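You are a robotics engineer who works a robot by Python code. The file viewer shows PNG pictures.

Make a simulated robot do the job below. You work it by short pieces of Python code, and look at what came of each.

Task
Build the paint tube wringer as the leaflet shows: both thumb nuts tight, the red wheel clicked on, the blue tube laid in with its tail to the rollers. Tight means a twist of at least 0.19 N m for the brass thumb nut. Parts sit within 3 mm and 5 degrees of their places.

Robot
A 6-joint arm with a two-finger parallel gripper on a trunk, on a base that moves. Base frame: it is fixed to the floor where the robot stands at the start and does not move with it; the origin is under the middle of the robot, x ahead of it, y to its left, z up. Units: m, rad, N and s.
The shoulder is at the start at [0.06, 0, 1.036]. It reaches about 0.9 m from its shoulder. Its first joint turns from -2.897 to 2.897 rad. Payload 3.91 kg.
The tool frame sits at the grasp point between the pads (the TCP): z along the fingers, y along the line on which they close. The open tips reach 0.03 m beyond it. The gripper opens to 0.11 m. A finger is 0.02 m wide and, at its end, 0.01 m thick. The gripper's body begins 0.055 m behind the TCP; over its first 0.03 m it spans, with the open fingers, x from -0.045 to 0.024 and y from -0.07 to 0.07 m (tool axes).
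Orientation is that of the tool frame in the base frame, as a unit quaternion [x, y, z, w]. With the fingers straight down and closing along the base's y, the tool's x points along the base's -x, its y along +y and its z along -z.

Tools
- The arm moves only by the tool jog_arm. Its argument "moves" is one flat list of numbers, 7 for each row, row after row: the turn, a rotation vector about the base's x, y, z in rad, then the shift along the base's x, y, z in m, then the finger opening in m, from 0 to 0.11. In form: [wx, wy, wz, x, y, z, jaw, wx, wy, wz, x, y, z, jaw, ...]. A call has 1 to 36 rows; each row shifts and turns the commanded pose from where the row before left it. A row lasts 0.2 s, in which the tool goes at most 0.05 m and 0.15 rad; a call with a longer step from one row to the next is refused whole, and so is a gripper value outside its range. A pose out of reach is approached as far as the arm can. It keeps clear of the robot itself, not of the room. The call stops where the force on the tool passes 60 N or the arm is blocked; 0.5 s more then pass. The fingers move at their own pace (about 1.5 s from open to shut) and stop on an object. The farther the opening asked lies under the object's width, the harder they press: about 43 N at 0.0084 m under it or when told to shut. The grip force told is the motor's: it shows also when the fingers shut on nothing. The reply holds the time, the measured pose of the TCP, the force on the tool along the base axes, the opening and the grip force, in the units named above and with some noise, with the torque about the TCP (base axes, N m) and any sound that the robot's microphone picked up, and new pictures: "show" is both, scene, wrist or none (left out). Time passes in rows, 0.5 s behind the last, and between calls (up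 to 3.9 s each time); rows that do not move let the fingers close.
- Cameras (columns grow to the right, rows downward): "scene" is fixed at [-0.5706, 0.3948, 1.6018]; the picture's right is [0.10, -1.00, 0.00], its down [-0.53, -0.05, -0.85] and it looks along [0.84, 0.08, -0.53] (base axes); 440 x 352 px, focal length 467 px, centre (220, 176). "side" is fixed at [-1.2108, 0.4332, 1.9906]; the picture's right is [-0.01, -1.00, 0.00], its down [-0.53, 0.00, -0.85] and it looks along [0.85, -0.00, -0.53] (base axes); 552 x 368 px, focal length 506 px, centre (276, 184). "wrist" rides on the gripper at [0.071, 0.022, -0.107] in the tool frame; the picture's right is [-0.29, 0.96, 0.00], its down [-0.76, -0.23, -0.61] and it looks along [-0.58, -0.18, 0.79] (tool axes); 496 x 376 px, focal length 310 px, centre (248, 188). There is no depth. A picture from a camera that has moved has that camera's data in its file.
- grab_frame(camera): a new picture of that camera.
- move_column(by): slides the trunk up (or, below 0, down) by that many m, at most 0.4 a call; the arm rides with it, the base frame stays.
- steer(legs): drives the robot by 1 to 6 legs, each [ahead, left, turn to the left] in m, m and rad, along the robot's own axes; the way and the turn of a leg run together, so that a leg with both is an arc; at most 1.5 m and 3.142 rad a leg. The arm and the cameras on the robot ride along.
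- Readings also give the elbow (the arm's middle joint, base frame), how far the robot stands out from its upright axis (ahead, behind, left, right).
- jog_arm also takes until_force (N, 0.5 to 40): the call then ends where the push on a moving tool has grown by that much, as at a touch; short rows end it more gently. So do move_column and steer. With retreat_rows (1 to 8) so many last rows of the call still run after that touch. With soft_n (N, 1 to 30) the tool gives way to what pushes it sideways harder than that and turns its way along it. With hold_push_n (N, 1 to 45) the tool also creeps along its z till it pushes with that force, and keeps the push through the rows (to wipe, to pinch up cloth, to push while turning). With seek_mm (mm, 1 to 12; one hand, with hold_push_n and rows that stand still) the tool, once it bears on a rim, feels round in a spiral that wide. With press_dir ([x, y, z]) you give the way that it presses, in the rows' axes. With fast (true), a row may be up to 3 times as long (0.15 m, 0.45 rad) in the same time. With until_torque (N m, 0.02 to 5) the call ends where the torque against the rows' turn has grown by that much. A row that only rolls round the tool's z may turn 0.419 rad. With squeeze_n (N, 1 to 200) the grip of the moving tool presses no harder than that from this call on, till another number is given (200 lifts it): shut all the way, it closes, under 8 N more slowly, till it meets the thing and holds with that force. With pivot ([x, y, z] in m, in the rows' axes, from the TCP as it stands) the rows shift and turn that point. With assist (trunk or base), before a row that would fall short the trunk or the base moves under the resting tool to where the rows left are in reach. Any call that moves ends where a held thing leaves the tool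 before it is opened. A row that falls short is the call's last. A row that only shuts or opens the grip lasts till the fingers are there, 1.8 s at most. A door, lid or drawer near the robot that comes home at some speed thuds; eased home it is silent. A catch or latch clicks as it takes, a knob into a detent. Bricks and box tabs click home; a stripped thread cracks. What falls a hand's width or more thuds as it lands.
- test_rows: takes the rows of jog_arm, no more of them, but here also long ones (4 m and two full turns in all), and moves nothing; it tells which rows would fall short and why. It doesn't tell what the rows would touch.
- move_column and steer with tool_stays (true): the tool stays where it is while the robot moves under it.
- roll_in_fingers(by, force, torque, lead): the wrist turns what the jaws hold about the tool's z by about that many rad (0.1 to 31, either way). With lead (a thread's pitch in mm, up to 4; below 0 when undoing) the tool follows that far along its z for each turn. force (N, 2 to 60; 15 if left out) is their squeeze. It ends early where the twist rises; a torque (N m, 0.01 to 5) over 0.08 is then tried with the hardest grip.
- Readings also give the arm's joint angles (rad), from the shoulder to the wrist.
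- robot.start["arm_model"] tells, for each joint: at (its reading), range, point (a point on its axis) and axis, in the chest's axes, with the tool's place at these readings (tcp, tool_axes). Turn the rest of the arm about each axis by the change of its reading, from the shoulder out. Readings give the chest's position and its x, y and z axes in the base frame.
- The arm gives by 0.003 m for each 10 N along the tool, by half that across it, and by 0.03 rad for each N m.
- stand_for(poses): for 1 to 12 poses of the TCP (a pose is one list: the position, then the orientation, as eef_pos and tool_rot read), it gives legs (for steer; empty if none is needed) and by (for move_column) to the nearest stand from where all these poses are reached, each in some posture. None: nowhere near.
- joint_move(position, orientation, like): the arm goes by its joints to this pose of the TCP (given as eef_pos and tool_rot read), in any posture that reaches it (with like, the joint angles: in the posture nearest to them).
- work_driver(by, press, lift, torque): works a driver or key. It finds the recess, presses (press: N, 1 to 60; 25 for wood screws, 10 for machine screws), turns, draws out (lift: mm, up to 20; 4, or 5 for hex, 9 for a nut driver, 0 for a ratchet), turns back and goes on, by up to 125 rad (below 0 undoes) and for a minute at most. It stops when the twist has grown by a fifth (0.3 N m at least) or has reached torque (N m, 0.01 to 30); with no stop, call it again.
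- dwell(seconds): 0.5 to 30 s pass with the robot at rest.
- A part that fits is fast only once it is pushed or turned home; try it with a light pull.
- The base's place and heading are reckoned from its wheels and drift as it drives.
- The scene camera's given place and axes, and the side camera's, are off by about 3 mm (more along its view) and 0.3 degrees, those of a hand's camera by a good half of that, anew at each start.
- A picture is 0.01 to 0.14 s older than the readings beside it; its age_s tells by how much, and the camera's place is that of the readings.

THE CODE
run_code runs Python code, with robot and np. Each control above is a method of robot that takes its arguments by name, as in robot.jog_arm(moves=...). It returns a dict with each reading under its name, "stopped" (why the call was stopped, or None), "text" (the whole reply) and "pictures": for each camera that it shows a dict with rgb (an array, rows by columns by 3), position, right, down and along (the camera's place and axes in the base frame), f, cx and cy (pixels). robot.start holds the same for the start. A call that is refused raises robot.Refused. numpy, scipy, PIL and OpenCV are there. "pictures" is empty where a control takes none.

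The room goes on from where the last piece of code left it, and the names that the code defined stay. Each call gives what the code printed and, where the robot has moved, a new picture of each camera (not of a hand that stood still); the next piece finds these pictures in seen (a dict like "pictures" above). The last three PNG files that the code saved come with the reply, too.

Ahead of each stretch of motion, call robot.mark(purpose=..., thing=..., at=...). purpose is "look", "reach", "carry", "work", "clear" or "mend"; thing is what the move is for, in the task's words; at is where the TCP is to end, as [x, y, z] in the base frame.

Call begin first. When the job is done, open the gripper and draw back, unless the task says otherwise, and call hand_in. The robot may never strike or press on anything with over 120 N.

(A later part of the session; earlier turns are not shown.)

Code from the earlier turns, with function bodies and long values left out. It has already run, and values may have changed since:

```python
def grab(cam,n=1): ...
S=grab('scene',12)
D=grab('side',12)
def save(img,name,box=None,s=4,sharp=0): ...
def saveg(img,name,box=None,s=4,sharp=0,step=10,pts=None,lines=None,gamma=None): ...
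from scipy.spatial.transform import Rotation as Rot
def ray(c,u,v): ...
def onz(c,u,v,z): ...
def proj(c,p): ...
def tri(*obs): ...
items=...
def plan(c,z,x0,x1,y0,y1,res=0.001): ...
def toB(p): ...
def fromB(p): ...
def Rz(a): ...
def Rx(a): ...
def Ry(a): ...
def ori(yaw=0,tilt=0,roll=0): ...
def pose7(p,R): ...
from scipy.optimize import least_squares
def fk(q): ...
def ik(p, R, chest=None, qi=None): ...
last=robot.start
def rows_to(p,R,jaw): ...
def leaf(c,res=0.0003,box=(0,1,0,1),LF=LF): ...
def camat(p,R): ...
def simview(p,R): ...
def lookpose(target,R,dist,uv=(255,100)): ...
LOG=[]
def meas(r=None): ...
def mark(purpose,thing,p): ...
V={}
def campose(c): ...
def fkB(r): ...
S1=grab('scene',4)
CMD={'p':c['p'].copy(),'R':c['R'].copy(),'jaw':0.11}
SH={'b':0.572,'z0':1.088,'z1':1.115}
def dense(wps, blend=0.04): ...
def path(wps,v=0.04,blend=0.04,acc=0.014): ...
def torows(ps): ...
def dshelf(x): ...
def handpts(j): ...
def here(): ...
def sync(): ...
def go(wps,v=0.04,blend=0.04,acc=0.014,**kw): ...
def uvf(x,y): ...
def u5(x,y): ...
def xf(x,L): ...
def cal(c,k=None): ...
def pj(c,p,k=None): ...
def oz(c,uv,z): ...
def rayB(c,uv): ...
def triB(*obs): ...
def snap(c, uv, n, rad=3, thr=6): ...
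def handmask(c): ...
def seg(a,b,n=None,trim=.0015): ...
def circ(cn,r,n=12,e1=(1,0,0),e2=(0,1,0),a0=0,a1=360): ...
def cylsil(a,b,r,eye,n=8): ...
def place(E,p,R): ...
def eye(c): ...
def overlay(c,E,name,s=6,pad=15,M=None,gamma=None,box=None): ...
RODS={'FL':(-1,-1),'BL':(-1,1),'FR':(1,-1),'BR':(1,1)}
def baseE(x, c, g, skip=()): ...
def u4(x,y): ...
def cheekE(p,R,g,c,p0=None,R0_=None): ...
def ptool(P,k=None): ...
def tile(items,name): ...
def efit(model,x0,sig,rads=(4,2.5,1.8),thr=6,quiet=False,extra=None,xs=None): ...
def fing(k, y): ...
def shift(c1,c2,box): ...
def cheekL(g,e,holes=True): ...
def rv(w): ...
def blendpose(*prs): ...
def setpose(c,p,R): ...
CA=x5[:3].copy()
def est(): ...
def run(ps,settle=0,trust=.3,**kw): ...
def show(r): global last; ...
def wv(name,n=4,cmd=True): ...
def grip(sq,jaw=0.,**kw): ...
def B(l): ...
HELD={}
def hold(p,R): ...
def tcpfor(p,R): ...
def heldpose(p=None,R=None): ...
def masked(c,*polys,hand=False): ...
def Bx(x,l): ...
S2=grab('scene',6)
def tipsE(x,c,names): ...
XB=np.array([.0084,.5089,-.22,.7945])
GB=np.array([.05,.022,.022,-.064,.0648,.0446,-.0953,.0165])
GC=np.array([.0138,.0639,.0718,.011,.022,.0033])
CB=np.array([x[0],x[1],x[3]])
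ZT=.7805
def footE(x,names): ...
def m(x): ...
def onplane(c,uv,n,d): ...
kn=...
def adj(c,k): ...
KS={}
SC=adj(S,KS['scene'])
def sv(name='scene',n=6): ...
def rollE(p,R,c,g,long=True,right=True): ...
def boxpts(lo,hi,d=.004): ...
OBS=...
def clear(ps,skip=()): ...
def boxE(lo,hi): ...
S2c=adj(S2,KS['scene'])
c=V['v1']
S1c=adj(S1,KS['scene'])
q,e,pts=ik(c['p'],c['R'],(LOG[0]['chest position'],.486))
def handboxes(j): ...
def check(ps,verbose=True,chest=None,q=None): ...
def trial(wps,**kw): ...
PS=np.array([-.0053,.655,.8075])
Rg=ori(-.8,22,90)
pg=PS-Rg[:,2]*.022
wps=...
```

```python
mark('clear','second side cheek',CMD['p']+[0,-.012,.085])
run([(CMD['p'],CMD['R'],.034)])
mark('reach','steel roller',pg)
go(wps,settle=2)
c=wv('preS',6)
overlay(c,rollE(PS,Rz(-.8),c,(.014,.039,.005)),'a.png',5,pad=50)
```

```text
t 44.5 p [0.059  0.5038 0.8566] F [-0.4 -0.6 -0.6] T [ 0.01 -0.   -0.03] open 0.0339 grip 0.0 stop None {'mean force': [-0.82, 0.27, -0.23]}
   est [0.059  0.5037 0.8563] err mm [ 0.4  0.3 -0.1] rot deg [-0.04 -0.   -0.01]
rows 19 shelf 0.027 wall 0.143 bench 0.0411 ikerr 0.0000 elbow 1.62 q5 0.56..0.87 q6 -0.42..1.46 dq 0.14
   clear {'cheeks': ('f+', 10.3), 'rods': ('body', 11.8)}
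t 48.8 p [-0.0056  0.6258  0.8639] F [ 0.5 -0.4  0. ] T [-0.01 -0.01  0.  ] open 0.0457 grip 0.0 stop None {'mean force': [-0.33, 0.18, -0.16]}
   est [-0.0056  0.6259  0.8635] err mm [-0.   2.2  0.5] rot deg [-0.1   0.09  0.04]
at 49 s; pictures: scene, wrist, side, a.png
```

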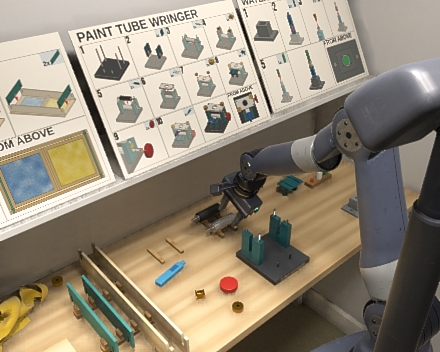

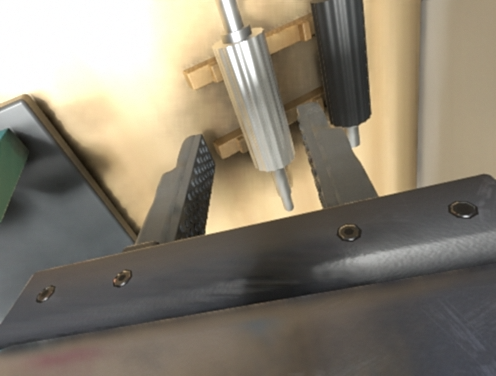

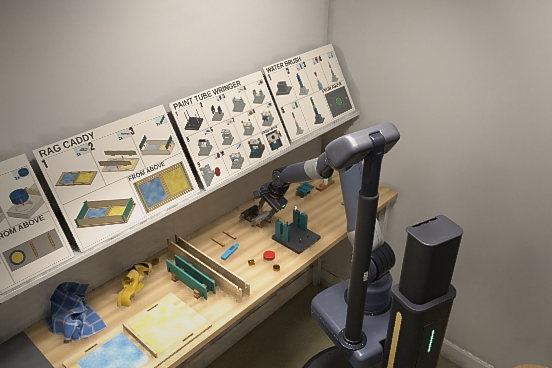

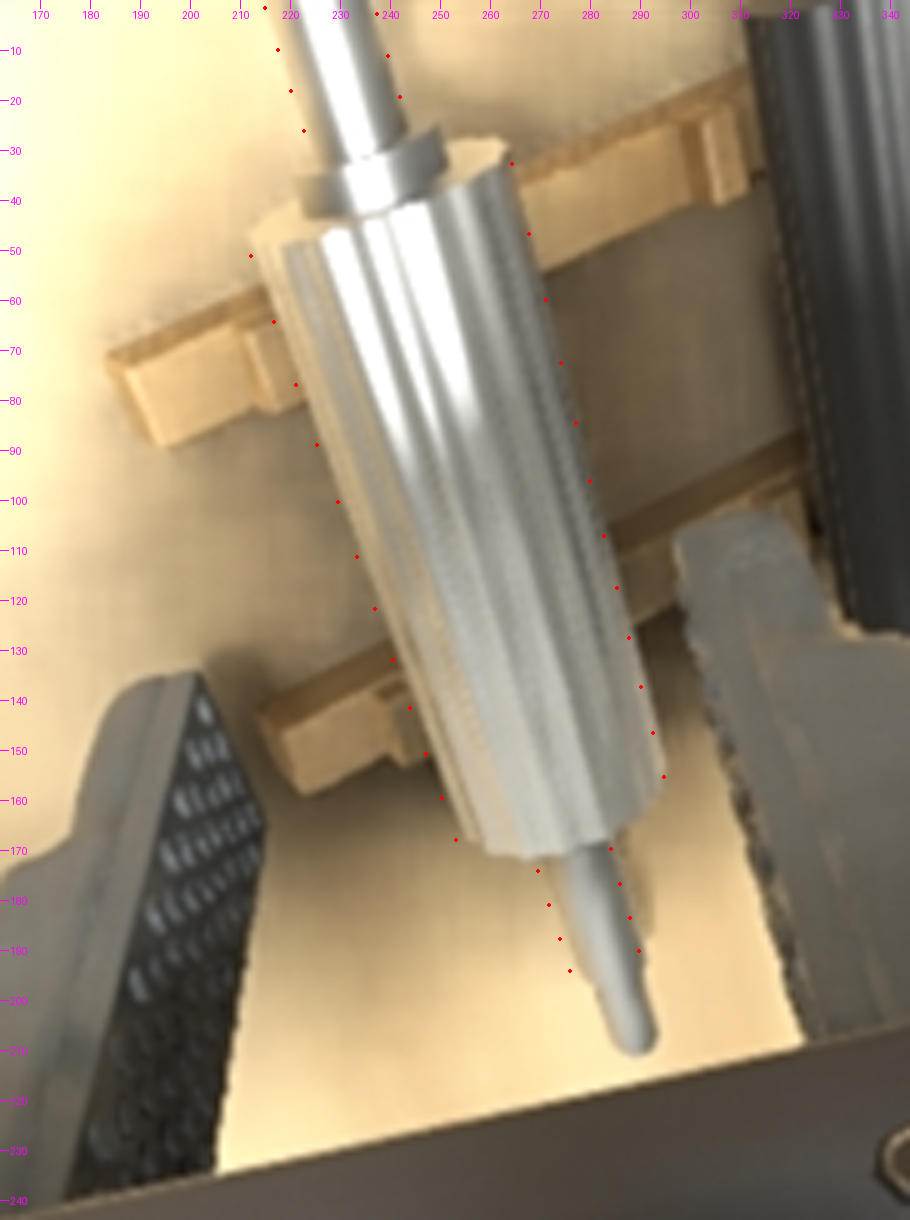

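```python
def run(ps,settle=0,trust=.35,**kw):
    ps=list(ps)+[ps[-1]]*settle;st=(CMD['p'].copy(),CMD['R'].copy(),CMD['jaw'])
    for i in range(0,len(ps),36):
        ch=ps[i:i+36]
        r=show(robot.jog_arm(moves=sum(torows(ch),[]),**kw))
        CMD['p'],CMD['R'],CMD['jaw']=ch[-1]
        if r['stopped']:break
    p,R=est()
    if r['stopped'] and "row's line" in r['stopped'] and 'hold_push_n' not in kw and 'soft_n' not in kw:
        best=None
        for a,b in zip([st]+ps[:-1],ps):
            d=b[0]-a[0];t=np.clip((p-a[0])@d/max(d@d,1e-12),0,1);q=a[0]+t*d
            if best is None or np.linalg.norm(q-p)<best[0]:best=(np.linalg.norm(q-p),q,b[1])
        CMD['p'],CMD['R']=best[1:]
        print('   est',p,'off line mm',((p-CMD['p'])*1000).round(1));return r
    w=Rot.from_matrix(R@CMD['R'].T).as_rotvec()
    print('   est',p,'err mm',((p-CMD['p'])*1000).round(1),'rot deg',np.degrees(w).round(2))
    if r['stopped'] or any(k in kw for k in('hold_push_n','soft_n')): CMD['p'],CMD['R']=p,R
    elif settle: CMD['p']=CMD['p']+trust*(p-CMD['p']);CMD['R']=Rot.from_rotvec(w*.5).as_matrix()@CMD['R']
    return r
def show(r):
    global last
    if 'eef_pos' in r: last=r
    LOG.append(r)
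    p,R=meas()
    extra={k:v for k,v in r.items() if k not in robot.start and not k.startswith('joints allow') and not k.startswith('stopped')}
    if 'mean force' in extra: extra['mean force']=toB(extra['mean force']).round(2).tolist()
    print('t',r.get('clock'),'p',p,'F',toB(r['force']).round(1),'T',toB(r['torque']).round(2),'open',r['opening'],'grip',r['grip_force'],'stop',r['stopped'],extra)
    return r
CMD['p']=CMD['p']+[0,.0008,0];setpose(c,CMD['p'],CMD['R'])
def rollE(p,R,c,g,long=True,ends=True):
    r_,hl,jr,cr,cl=g[:5];e=(eye(c)-p)@R
    E=[cylsil((-hl,0,0),(hl,0,0),r_,e,12),cylsil((-.059,0,0),(-.045,0,0),jr,e,6),cylsil((.055 if long else .05,0,0),(.07 if long else .06,0,0),jr,e,5)]
    if ends:
        E+=[circ((hl,0,0),r_,8,(0,1,0),(0,0,1),30,170),circ((-hl,0,0),r_,8,(0,1,0),(0,0,1),30,160),circ((-cl,0,0),cr,7,(0,1,0),(0,0,1),30,160)]
    return place(np.vstack(E),p,R)
c=V['preS'];cc=masked(c)
x=efit(lambda x:[(cc,rollE(x[:3],Rz(x[3]),cc,x[4:])),(V['hovB'],rollE(x[:3],Rz(x[3]),V['hovB'],x[4:],ends=False)),(V['v1'],rollE(x[:3],Rz(x[3]),V['v1'],x[4:],ends=False))],[-.0045,.6565,.807,0,.0135,.038,.0048,.008,.042],[.003,.003,.002,1,.001,.002,.0005,.001,.002],rads=(4,3,2,1.5))
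overlay(c,rollE(x[:3],Rz(x[3]),c,x[4:]),'a.png',6,pad=30)
print(oz(c,(289.3,207),x[2]),triB((c,(289.3,207)),(V['hovA'],(175.3,161)),(SC,(244.7,210.3))))
print([oz(c,uv,.789) for uv in((184,76),(194,89.5),(215,147),(223,159))])
```

```text
n 109 med res 0.38 
 x [-0.0061  0.6571  0.8054 -0.3181  0.0139  0.0381  0.0047  0.008   0.0397] 
 sd [0.0001 0.0001 0.0002 0.0549 0.     0.0001 0.0001 0.0002 0.0002]
[0.0766 0.6569 0.8054] (array([0.0776, 0.6573, 0.8047]), [[0.28, 0.37], [0.06, 0.45], [0.02, 0.23]])
[array([-0.0344,  0.6268,  0.789 ]), array([-0.0254,  0.629 ,  0.789 ]), array([0.0131, 0.6267, 0.789 ]), array([0.0237, 0.6284, 0.789 ])]
at 49 s; pictures: a.png
```

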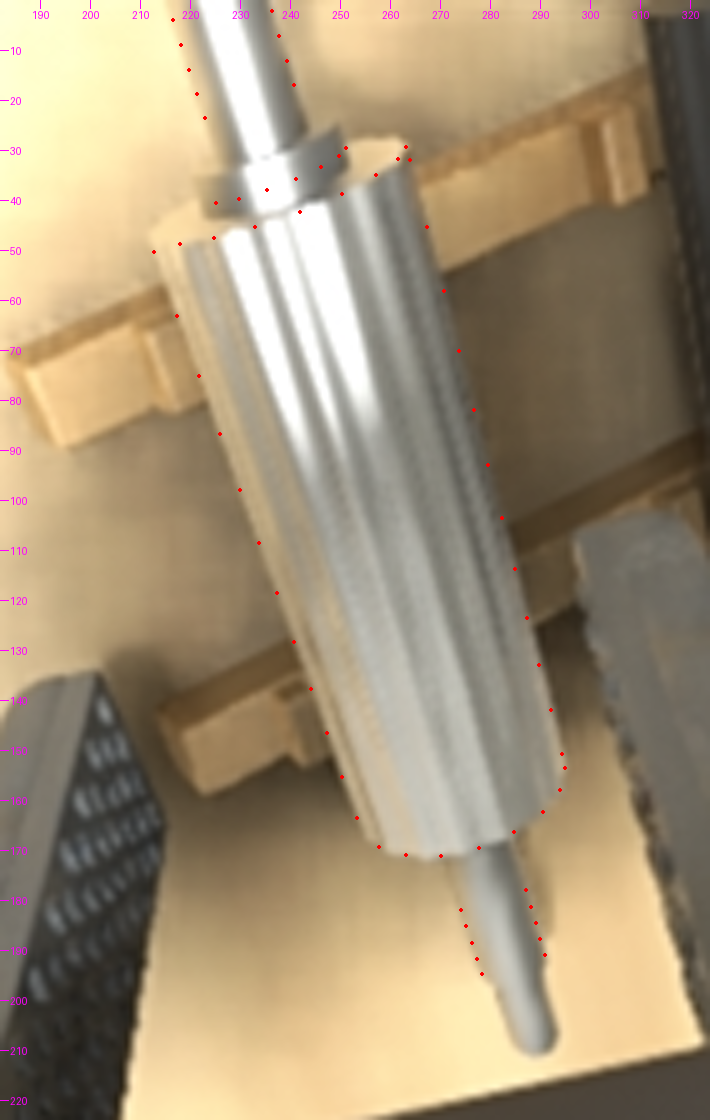

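```python
PS=x[:3].copy();GR=np.array([.0139,.038,.005,.008,.042])
Rg=ori(-.3,21,90);pg=PS-Rg[:,2]*.0215
go([(pg,Rg,.042)],v=.02,acc=.008)
grip(40)
hold(PS,Rz(-.3));HELD['p'][1]=0
tg=tcpfor(B([0,0,.090]),Rz(XB[2]))
wps=[(CMD['p']+[0,-.012,.03],None,None),((0.003,.575,.925),None,None),(tg[0]+[0,.01,.035],tg[1],None),tg]
ps=trial(wps,blend=.03,v=.025,acc=.01)
for p,R,j in ps: print(heldpose(p,R)[0]-B([0,0,0]))
```

```text
rows 4 shelf 0.024 wall 0.115 bench 0.0058 ikerr 0.0000 elbow 1.50 q5 0.58..0.63 q6 1.46..1.47 dq 0.05
   clear {'cheeks': ('body', 15.1), 'rods': ('body', 14.6)}
t 50.0 p [-0.0035  0.6482  0.8252] F [0.1 0.2 0.3] T [ 0.    0.   -0.02] open 0.0421 grip 0.0 stop None {}
   est [-0.0043  0.6486  0.8251] err mm [ 1.8 -0.8 -0.4] rot deg [ 0.25  0.03 -0.06]
t 50.8 p [-0.0045  0.6486  0.826 ] F [0.7 1.6 1.4] T [ 0.    0.08 -0.06] open 0.0266 grip 43.1 stop None {'mean force': [-0.15, 0.98, 0.53]}
   est [-0.0043  0.649   0.8259] err mm [ 1.9 -0.4  0.4] rot deg [ 0.25  0.06 -0.09]
rows 11 shelf 0.005 wall 0.118 bench 0.0176 ikerr 0.0000 elbow 1.51 q5 0.65..0.83 q6 1.36..1.47 dq 0.07
   clear {'cheeks': ('body', 22.9), 'rods': ('body', 21.2)}
[-0.0145  0.1446  0.0199]
[-0.0142  0.1366  0.0374]
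[-0.0125  0.1222  0.0565]
[-0.0101  0.106   0.0745]
[-0.0077  0.0899  0.0925]
[-0.0054  0.0725  0.1083]
[-0.0034  0.0501  0.1158]
[-0.0014  0.0265  0.1212]
[-0.0001  0.0089  0.1164]
[0.     0.0027 0.0993]
[0.   0.   0.09]
at 51 s; pictures: scene, wrist, side
```

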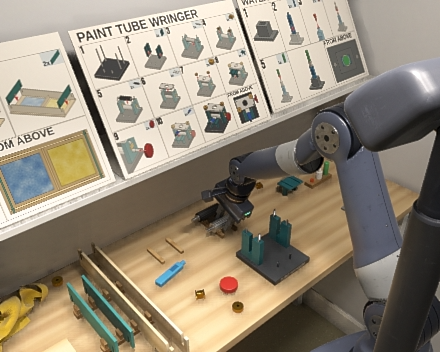

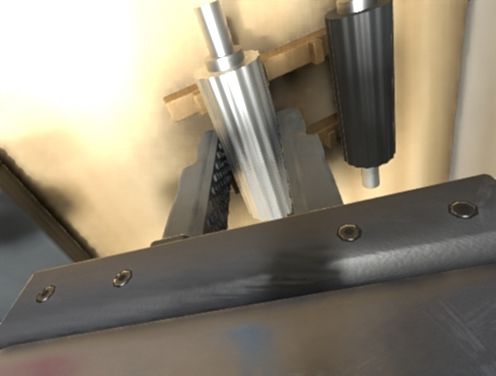

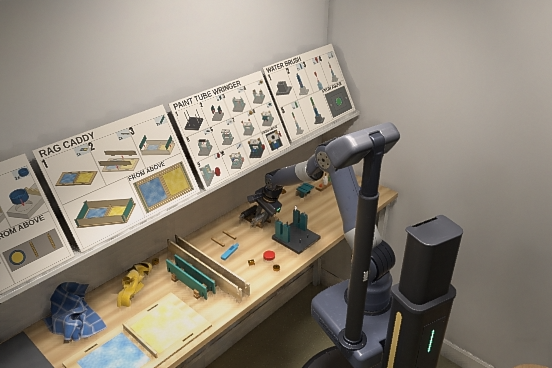

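```python
c=wv('gripS',6)
tg=tcpfor(B([0,0,.088]),Rz(XB[2])@Rx(-5))
wps=[tcpfor(PS+[0,-.006,.028],Rz(-.3)@Rx(4)),tcpfor(B([-.004,.07,.112]),Rz(-.3)@Rx(12)),tcpfor(B([0,.002,.125]),Rz(XB[2])),tg]
ps=trial(wps,blend=.025,v=.022,acc=.008)
print(np.array([heldpose(p,R)[0]-B([0,0,0]) for p,R,j in ps]).T)
mark('carry','steel roller',tcpfor(B([0,0,.026]),Rz(XB[2])@Rx(-5))[0])
go(wps,blend=.025,v=.022,acc=.008,settle=3)
c=wv('hovS',6);p0,R0h=heldpose()
overlay(c,np.vstack([rollE(p0,R0h,c,GR)]+[cheekE(B([s*.05,0,0]),Rz(XB[2]),GC,c) for s in(-1,1)]),'a.png',5,pad=30)
```

```text
rows 13 shelf 0.021 wall 0.118 bench 0.0158 ikerr 0.0000 elbow 1.52 q5 0.53..0.83 q6 1.35..1.47 dq 0.10
   clear {'cheeks': ('body', 19.7), 'rods': ('body', 15.5)}
[[-0.0145 -0.0144 -0.0129 -0.0107 -0.0085 -0.0063 -0.0042 -0.0028 -0.0016 -0.0005  0.      0.      0.    ]
 [ 0.1466  0.1427  0.1313  0.1166  0.102   0.0873  0.072   0.0525  0.0312  0.0106  0.0013  0.0004  0.    ]
 [ 0.0184  0.0332  0.05    0.0648  0.0796  0.0945  0.1084  0.1153  0.1193  0.1226  0.1114  0.0958  0.088 ]]
rows 13 shelf 0.021 wall 0.118 bench 0.0158 ikerr 0.0000 elbow 1.52 q5 0.53..0.83 q6 1.35..1.47 dq 0.10
   clear {'cheeks': ('body', 19.7), 'rods': ('body', 15.5)}
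t 54.1 p [0.0097 0.5026 0.9034] F [ 0.4  0.5 -1.6] T [0.   0.04 0.02] open 0.0266 grip 42.7 stop None {'mean force': [0.13, -0.33, -1.46]}
   est [0.0091 0.5025 0.9031] err mm [ 0.7 -0.5 -0.1] rot deg [-0.08  0.03 -0.05]
at 54 s; pictures: scene, wrist, side, a.png
```

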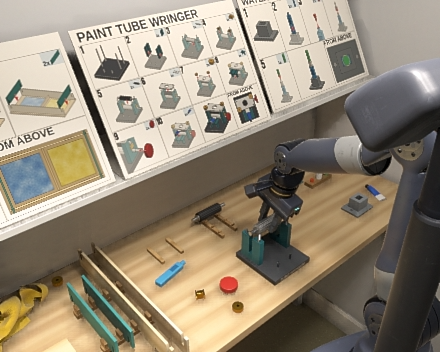

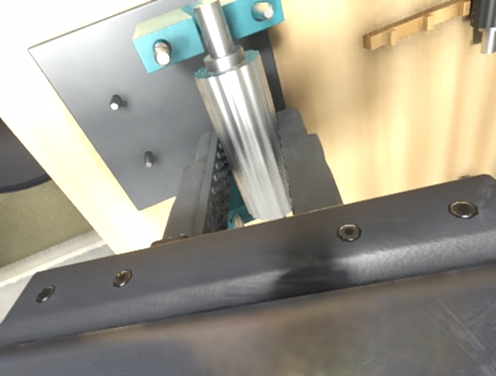

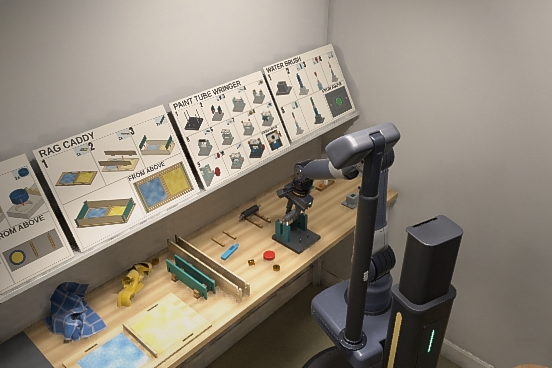

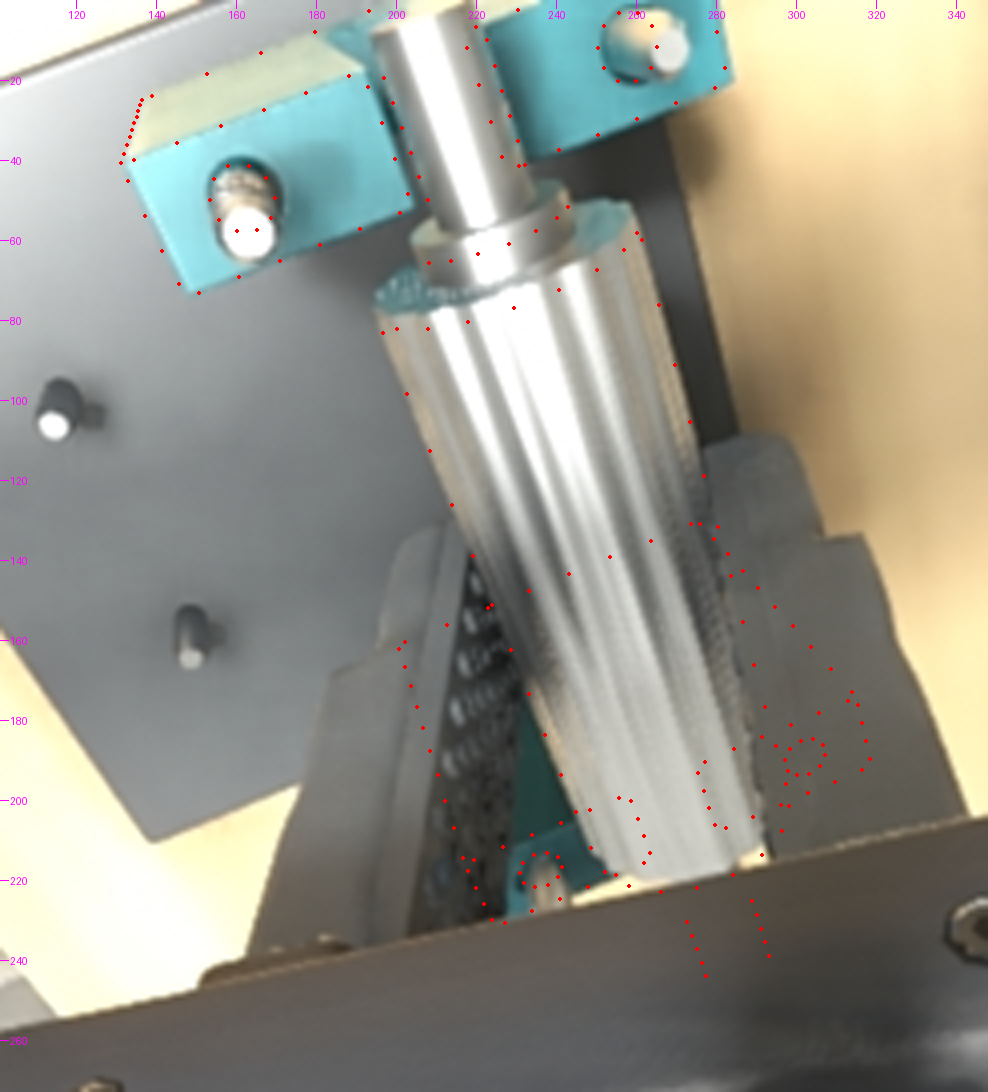

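```python
def fitroll(c,p0,R0h,long=True):
    cc=masked(c,[(215,130),(232,170),(250,230),(160,260)],[(277,110),(320,100),(345,220),(290,220)])
    def m(x):
        p,R=x[:3],rv([0,x[3],x[4]])@R0h
        E=[rollE(p,R,cc,np.r_[GR[:4],x[5]],long),place(circ((-x[6],0,0),.005,5,(0,1,0),(0,0,1),50,140),p,R)]
        return [(cc,np.vstack(E))]
    x=efit(m,np.r_[p0,0,0,.042,.06],[.003,.0005,.0007,.7,.3,.001,.001],rads=(4,3,2,1.5))
    return x,m(x)[0][1]
def fitcheek(c,side,polys,hand=True):
    cc=masked(c,*polys,hand=hand);p0=B([side*.05,0,0])
    m=lambda x:[(cc,cheekE(x[:3],Rz(x[3]),GC,cc,p0,np.eye(3)))]
    x=efit(m,np.r_[p0,XB[2]],[.002,.002,.0007,.7],rads=(4,3,2,1.5))
    return x,m(x)[0][1]
c=V['hovS']
xr,E1=fitroll(c,p0+[-.002,0,0],R0h)
xc,E2=fitcheek(c,-1,[[(195,5),(220,0),(235,48),(262,48),(295,220),(250,225),(192,75),(207,52)]])
overlay(c,np.vstack([E1,E2]),'a.png',8,box=(125,0,290,120))
```

```text
n 43 med res 0.17 
 x [0.0067 0.5086 0.8832 0.5455 0.0737 0.0421 0.0596] 
 sd [0.0002 0.0001 0.0004 0.575  0.0772 0.0001 0.0001]
n 60 med res 0.26 
 x [-0.0415  0.5097  0.794  -0.853 ] 
 sd [0.     0.     0.0003 0.0853]
at 54 s; pictures: a.png
```

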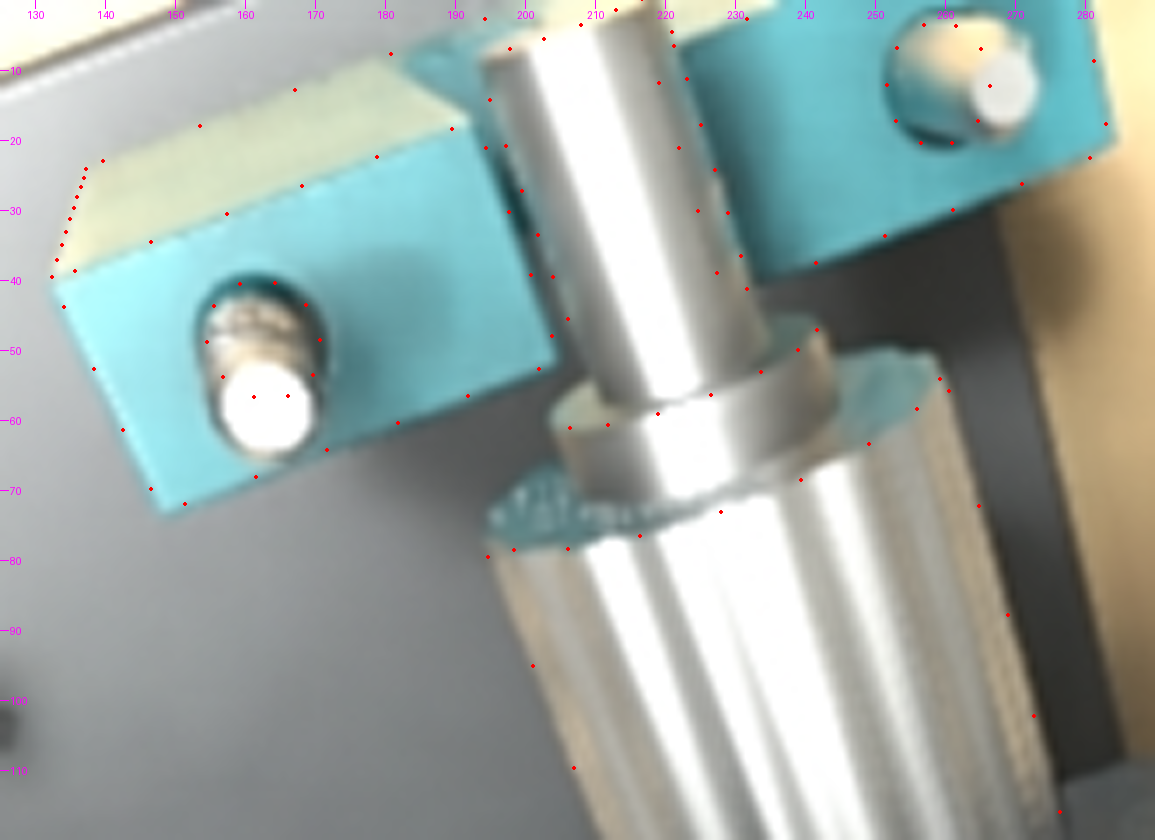

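```python
hold(xr[:3],rv([0,0,xr[4]])@R0h)
Rr=Rz(-.4)@Rx(-5);pt=np.array([.0085,.5092,0])
r=go([tcpfor(pt+[0,0,.879],Rr),tcpfor(pt+[0,0,.861],Rr)],v=.0025,acc=.0025,blend=.003,until_force=6)
print(heldpose()[0])
if not r['stopped']:
    r=go([tcpfor(pt+[0,0,.817],Rr)],v=.005,acc=.005,until_force=7);print(heldpose()[0])
```

```text
rows 10 shelf 0.082 wall 0.254 bench 0.0652 ikerr 0.0000 elbow 1.83 q5 0.76..0.82 q6 1.39..1.39 dq 0.01
   clear {}
t 55.7 p [0.0101 0.5036 0.897 ] F [ 0.4  0.5 -0.2] T [0.03 0.03 0.01] open 0.0266 grip 42.8 stop stopped in row 5: the force on the tool changed by as much as was asked; the commanded pose now lies on the row's line, as far along as the tool got {}
   est [0.0106 0.5031 0.896 ] off line mm [ 0.2 -0.3  0. ]
[0.0085 0.5092 0.876 ]
at 56 s; pictures: scene, wrist, side
```

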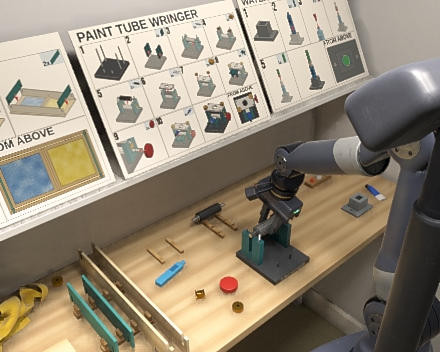

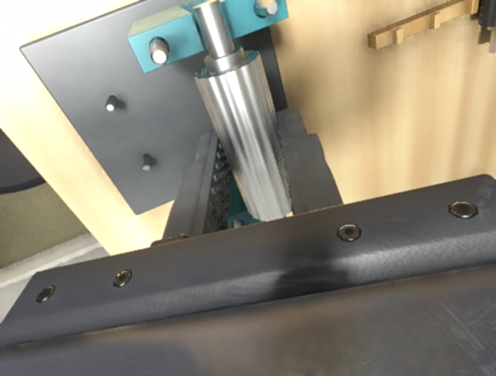

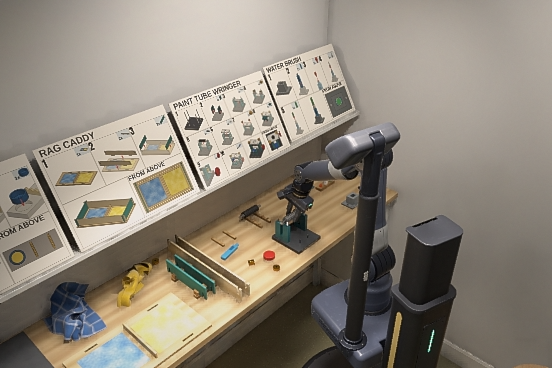

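```python
c=wv('hovS2',6);p0,R0h=heldpose()
xr,E1=fitroll(c,p0,R0h)
xc,E2=fitcheek(c,-1,[[(195,5),(220,0),(235,48),(262,48),(295,220),(250,225),(192,75),(207,52)]])
E3=cheekE(B([.05,0,0]),Rz(XB[2]),GC,c)
overlay(c,np.vstack([E1,E2]),'a.png',8,box=(125,0,290,120))
overlay(c,np.vstack([E1,E3]),'b.png',12,box=(210,170,310,240))
S3=sv();saveg(S3['rgb'],'c.png',(230,195,310,275),13,gamma=.7)
```

```text
n 43 med res 0.15 
 x [0.0083 0.5092 0.8761 0.809  0.0357 0.0421 0.0601] 
 sd [0.0002 0.0001 0.0004 0.5864 0.0775 0.0001 0.0002]
n 53 med res 0.25 
 x [-0.0417  0.5098  0.7943 -0.9445] 
 sd [0.     0.     0.0002 0.0968]
at 56 s; pictures: a.png, b.png, c.png
```

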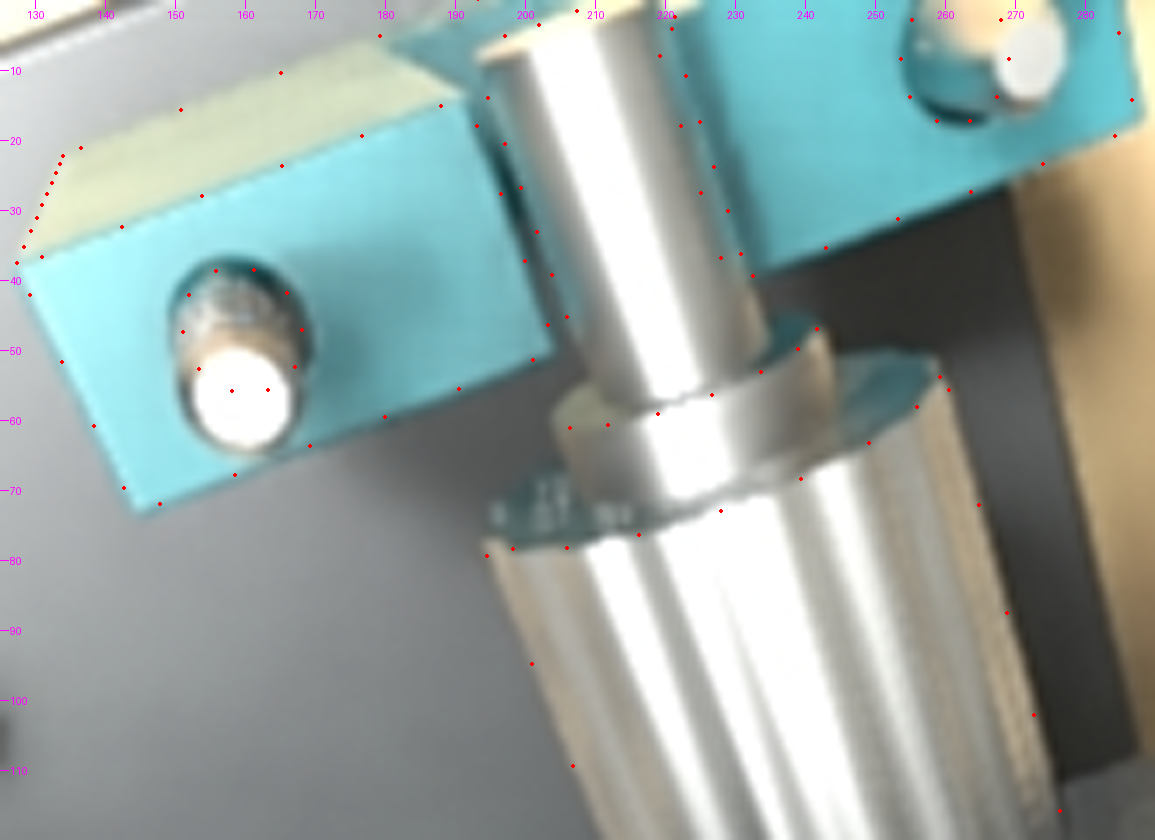

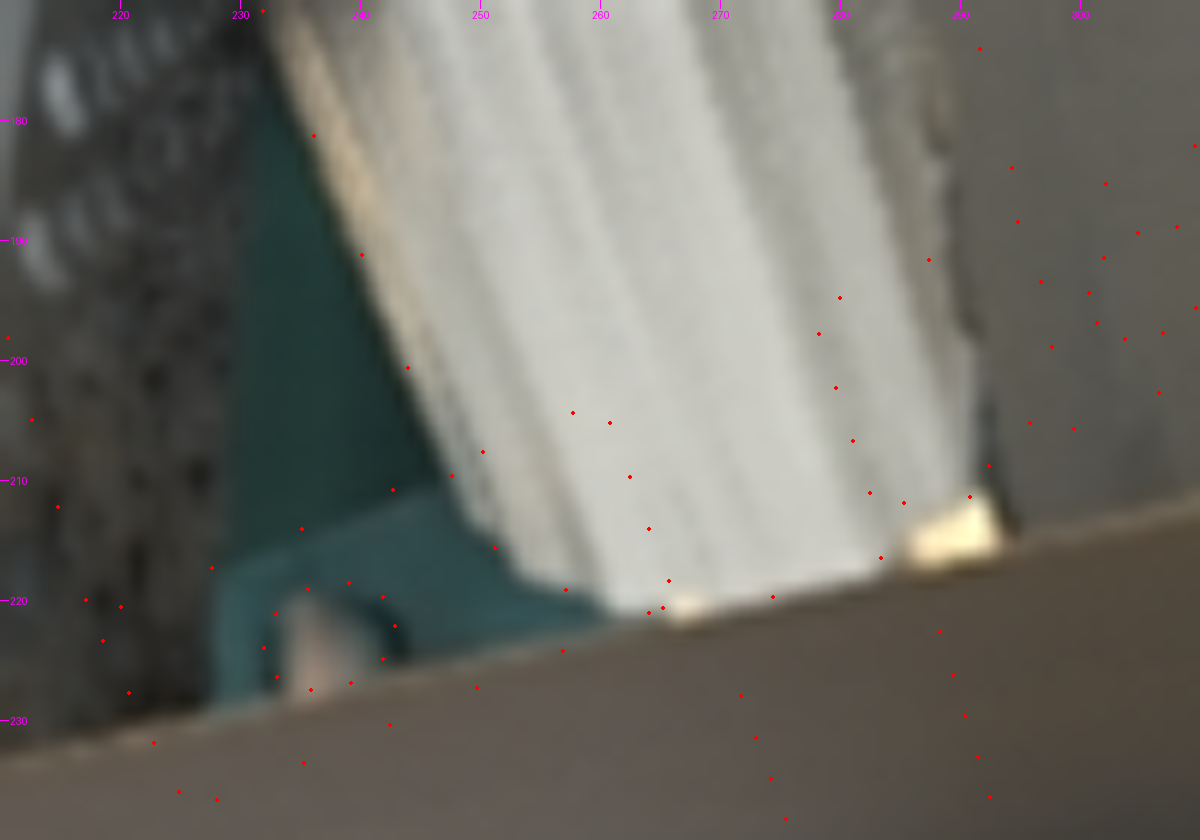

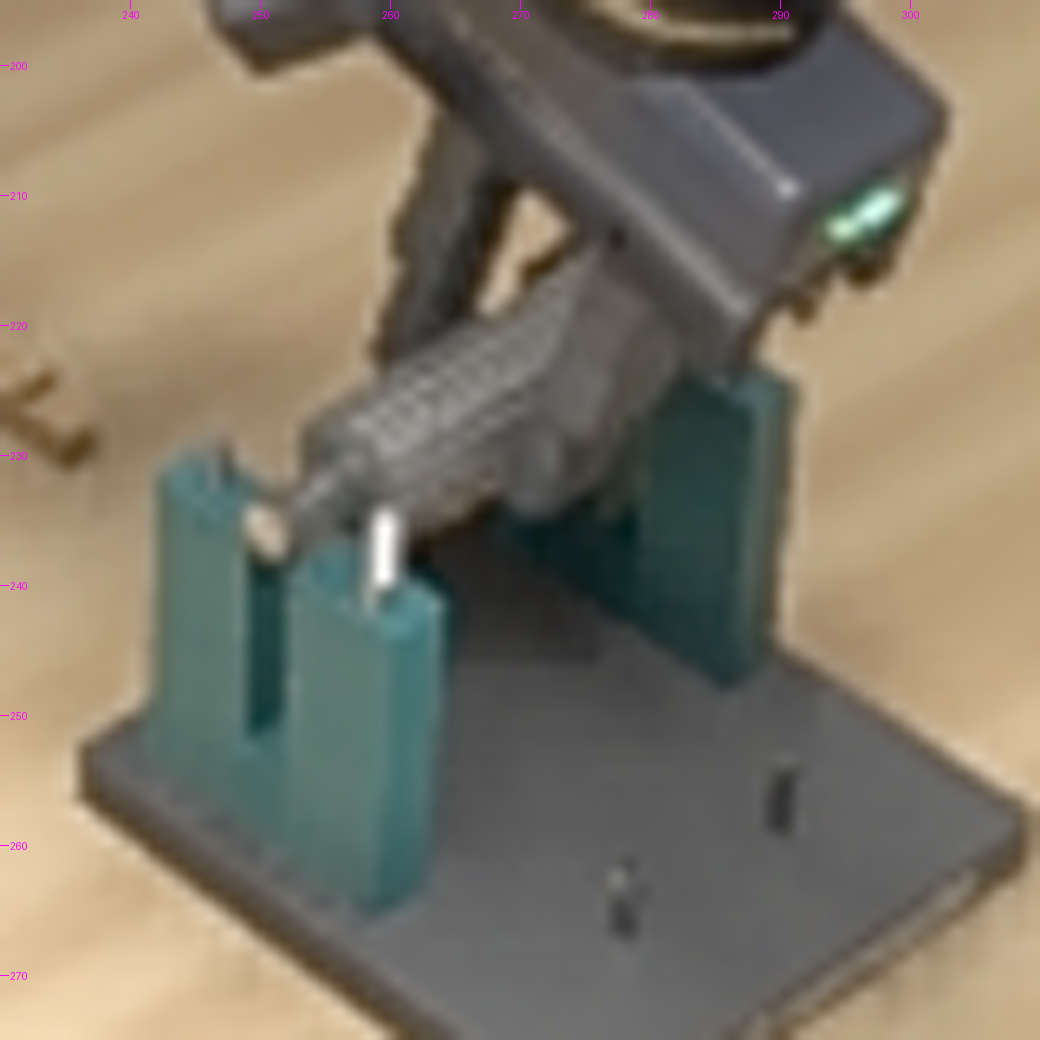

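```python
def push(n,d=(0,0,0),rows=4,dirB=(0,0,-1),**kw):
    p=CMD['p'].copy();R=CMD['R'];d=np.array(d,float);dirB=np.array(dirB,float)
    r=run([(p+d*min(k/2,1),R,CMD['jaw']) for k in range(1,rows+1)],hold_push_n=n,press_dir=[float(v) for v in fromB(dirB)],**kw)
    if 'seek_mm' not in kw and 'soft_n' not in kw:
        e=CMD['p']-(p+d);CMD['p']=p+d+dirB*(e@dirB);CMD['R']=R
    print('   held',heldpose()[0]);return r
r=push(4)
```

```text
t 56.6 p [0.0113 0.502  0.8954] F [ 0.1 -0.4  2.4] T [-0.01 -0.2  -0.06] open 0.0266 grip 43.3 stop None {'mean force': [0.05, -0.83, 1.02]}
   est [0.0112 0.5023 0.8946] err mm [ 0.9 -1.  -1.4] rot deg [ 0.03 -0.3   0.18]
   held [0.0085 0.5092 0.8747]
at 57 s; pictures: scene, wrist, side
```

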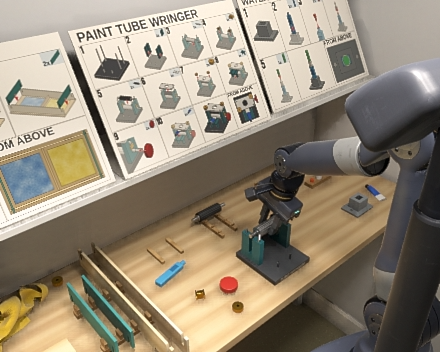

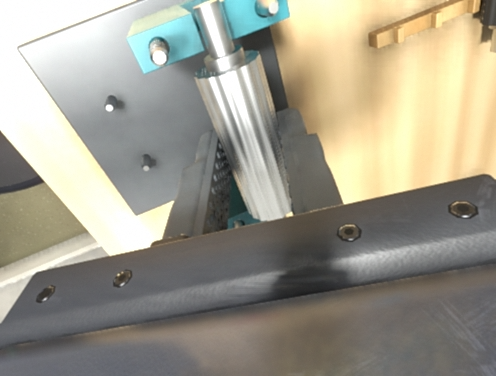

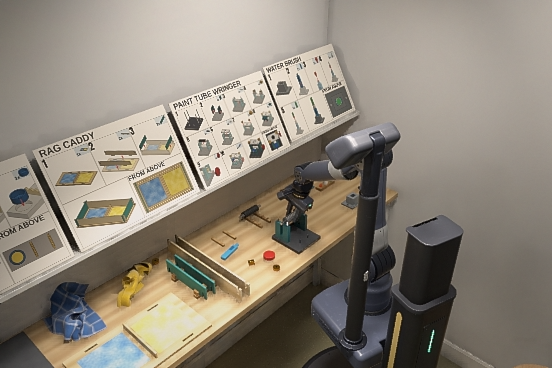

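```python
r=push(2.5,d=(-.001,-.0004,0),rows=6)
c=wv('hovS3',6);p0,R0h=heldpose()
xr,E1=fitroll(c,p0,R0h)
xc,E2=fitcheek(c,-1,[[(195,5),(220,0),(235,48),(262,48),(295,220),(250,225),(192,75),(207,52)]])
overlay(c,np.vstack([E1,E2]),'a.png',8,box=(120,0,295,120))
```

```text
t 58.0 p [0.0102 0.5023 0.8931] F [0.  0.  2.3] T [ 0.01 -0.16  0.05] open 0.0266 grip 43.3 stop None {'mean force': [0.66, 0.4, 0.88]}
   est [0.0103 0.5024 0.8932] err mm [ 0.9 -0.5 -1.5] rot deg [-0.01 -0.22  0.38]
   held [0.0075 0.5088 0.8732]
n 39 med res 0.15 
 x [0.0075 0.5088 0.8731 0.3468 0.0096 0.0421 0.0602] 
 sd [0.0002 0.0001 0.0004 0.5445 0.0798 0.0001 0.0002]
n 55 med res 0.28 
 x [-0.0422  0.5096  0.7931 -1.1129] 
 sd [0.     0.     0.0002 0.0866]
at 58 s; pictures: scene, wrist, side, a.png
```

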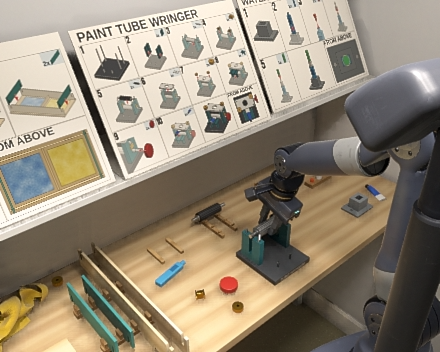

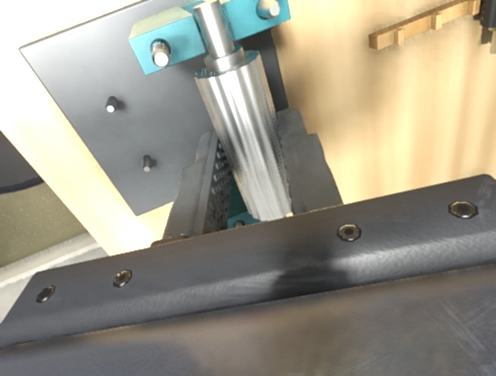

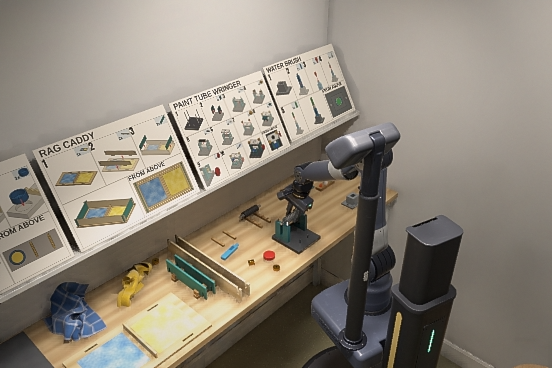

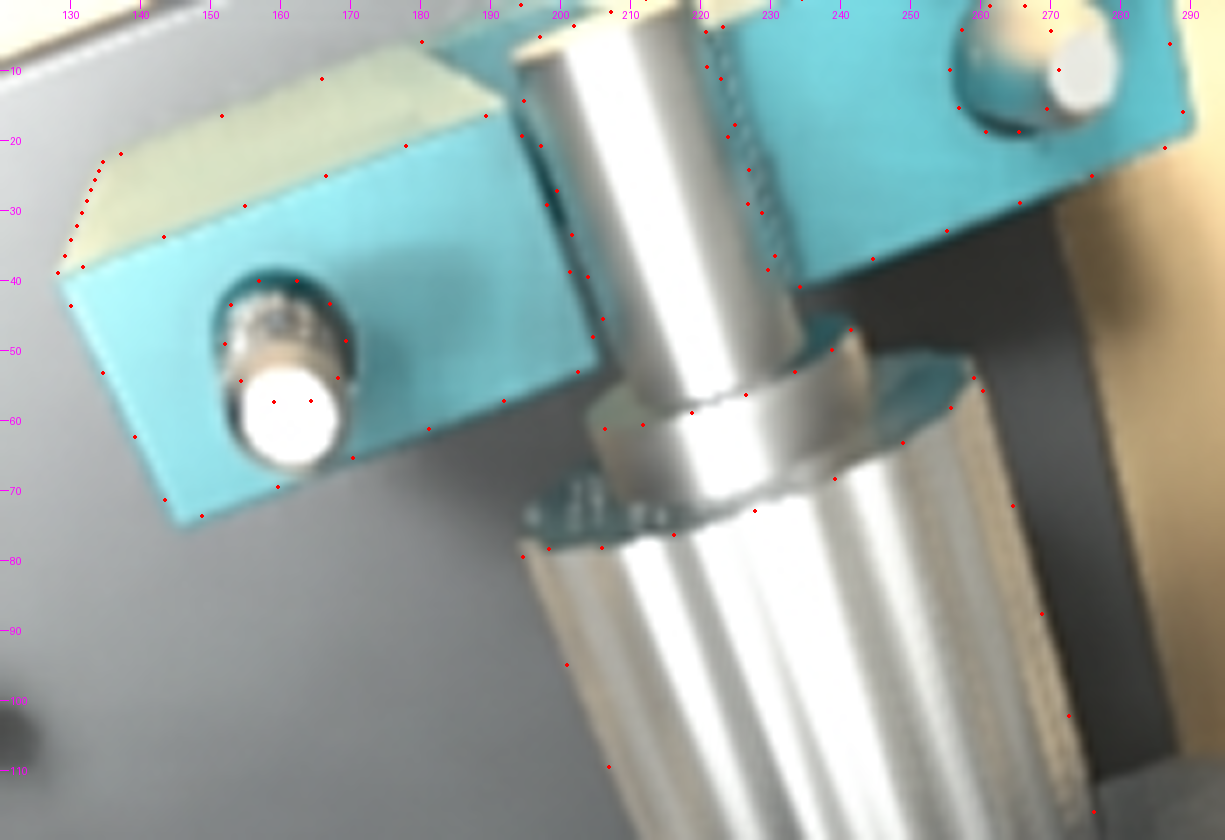

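```python
r=push(2,d=(-.0009,.0001,0),rows=6)
c=wv('hovS4',6);p0,R0h=heldpose()
xc,E2=fitcheek(c,-1,[[(195,5),(220,0),(235,48),(262,48),(295,220),(250,225),(192,75),(207,52)]])
```

```text
t 59.4 p [0.0092 0.5014 0.8934] F [ 0.8 -0.9  0.1] T [-0.02  0.08  0.07] open 0.0266 grip 43.0 stop None {'mean force': [0.01, -1.43, -0.65]}
   est [0.009  0.5014 0.8931] err mm [ 0.6 -1.7 -0. ] rot deg [-0.11  0.11  0.45]
   held [0.0066 0.5089 0.8731]
n 57 med res 0.38 
 x [-0.0416  0.5105  0.7939 -0.8297] 
 sd [0.0001 0.     0.0003 0.0874]
at 59 s; pictures: scene, wrist, side
```

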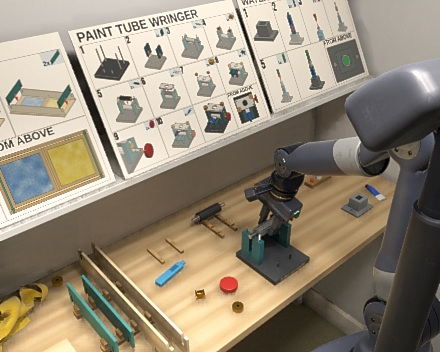

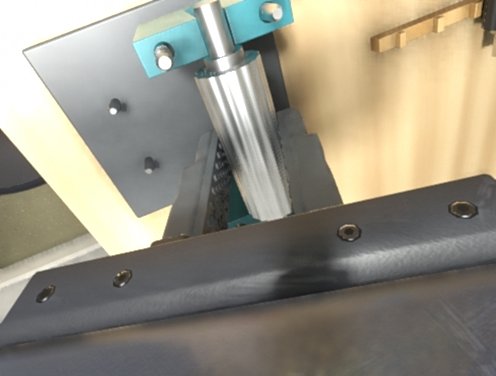

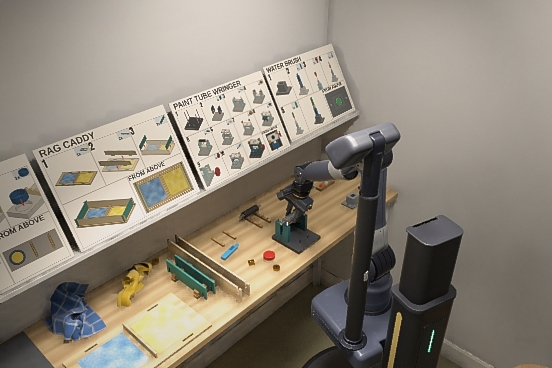

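```python
xr,E1=fitroll(c,p0,R0h)
overlay(c,np.vstack([E1,E2]),'a.png',8,box=(120,0,295,120))
tile([(V[n],(185,0,250,85),7,None) for n in('hovS2','hovS3','hovS4')],'b.png')
tile([(V[n],(222,195,282,235),7,.6) for n in('hovS2','hovS3','hovS4')],'c.png')
for n in('hovS','hovS2','hovS3','hovS4'):
    cc=masked(V[n],[(120,0),(300,0),(295,220),(250,225),(192,75),(140,80)],hand=True)
    xx=efit(lambda x:[(cc,baseE(x,cc,GB,skip=list(RODS)))],XB,[.002,.002,.7,.002],rads=(4,3,2,1.5),quiet=True);p,R=heldpose(V[n]['p'],V[n]['R'])
    print(n,xx,'roller-base',(p-Bx(xx,[0,0,0]))*1000)
```

```text
n 44 med res 0.19 
 x [0.0064 0.5089 0.8735 0.6603 0.0405 0.0421 0.0595] 
 sd [0.0002 0.0001 0.0004 0.6151 0.0911 0.0001 0.0001]
hovS [ 0.0078  0.5091 -0.2791  0.7939] roller-base [-1.0454 -0.5374 89.2818]
hovS2 [ 0.0085  0.5084 -0.4864  0.7921] roller-base [ 0.0084  0.7939 83.8927]
hovS3 [ 0.0076  0.5082 -0.4742  0.7912] roller-base [-0.1304  0.601  82.0161]
hovS4 [ 0.0087  0.509  -0.673   0.7916] roller-base [-2.1128 -0.1337 81.5842]
at 59 s; pictures: a.png, b.png, c.png
```

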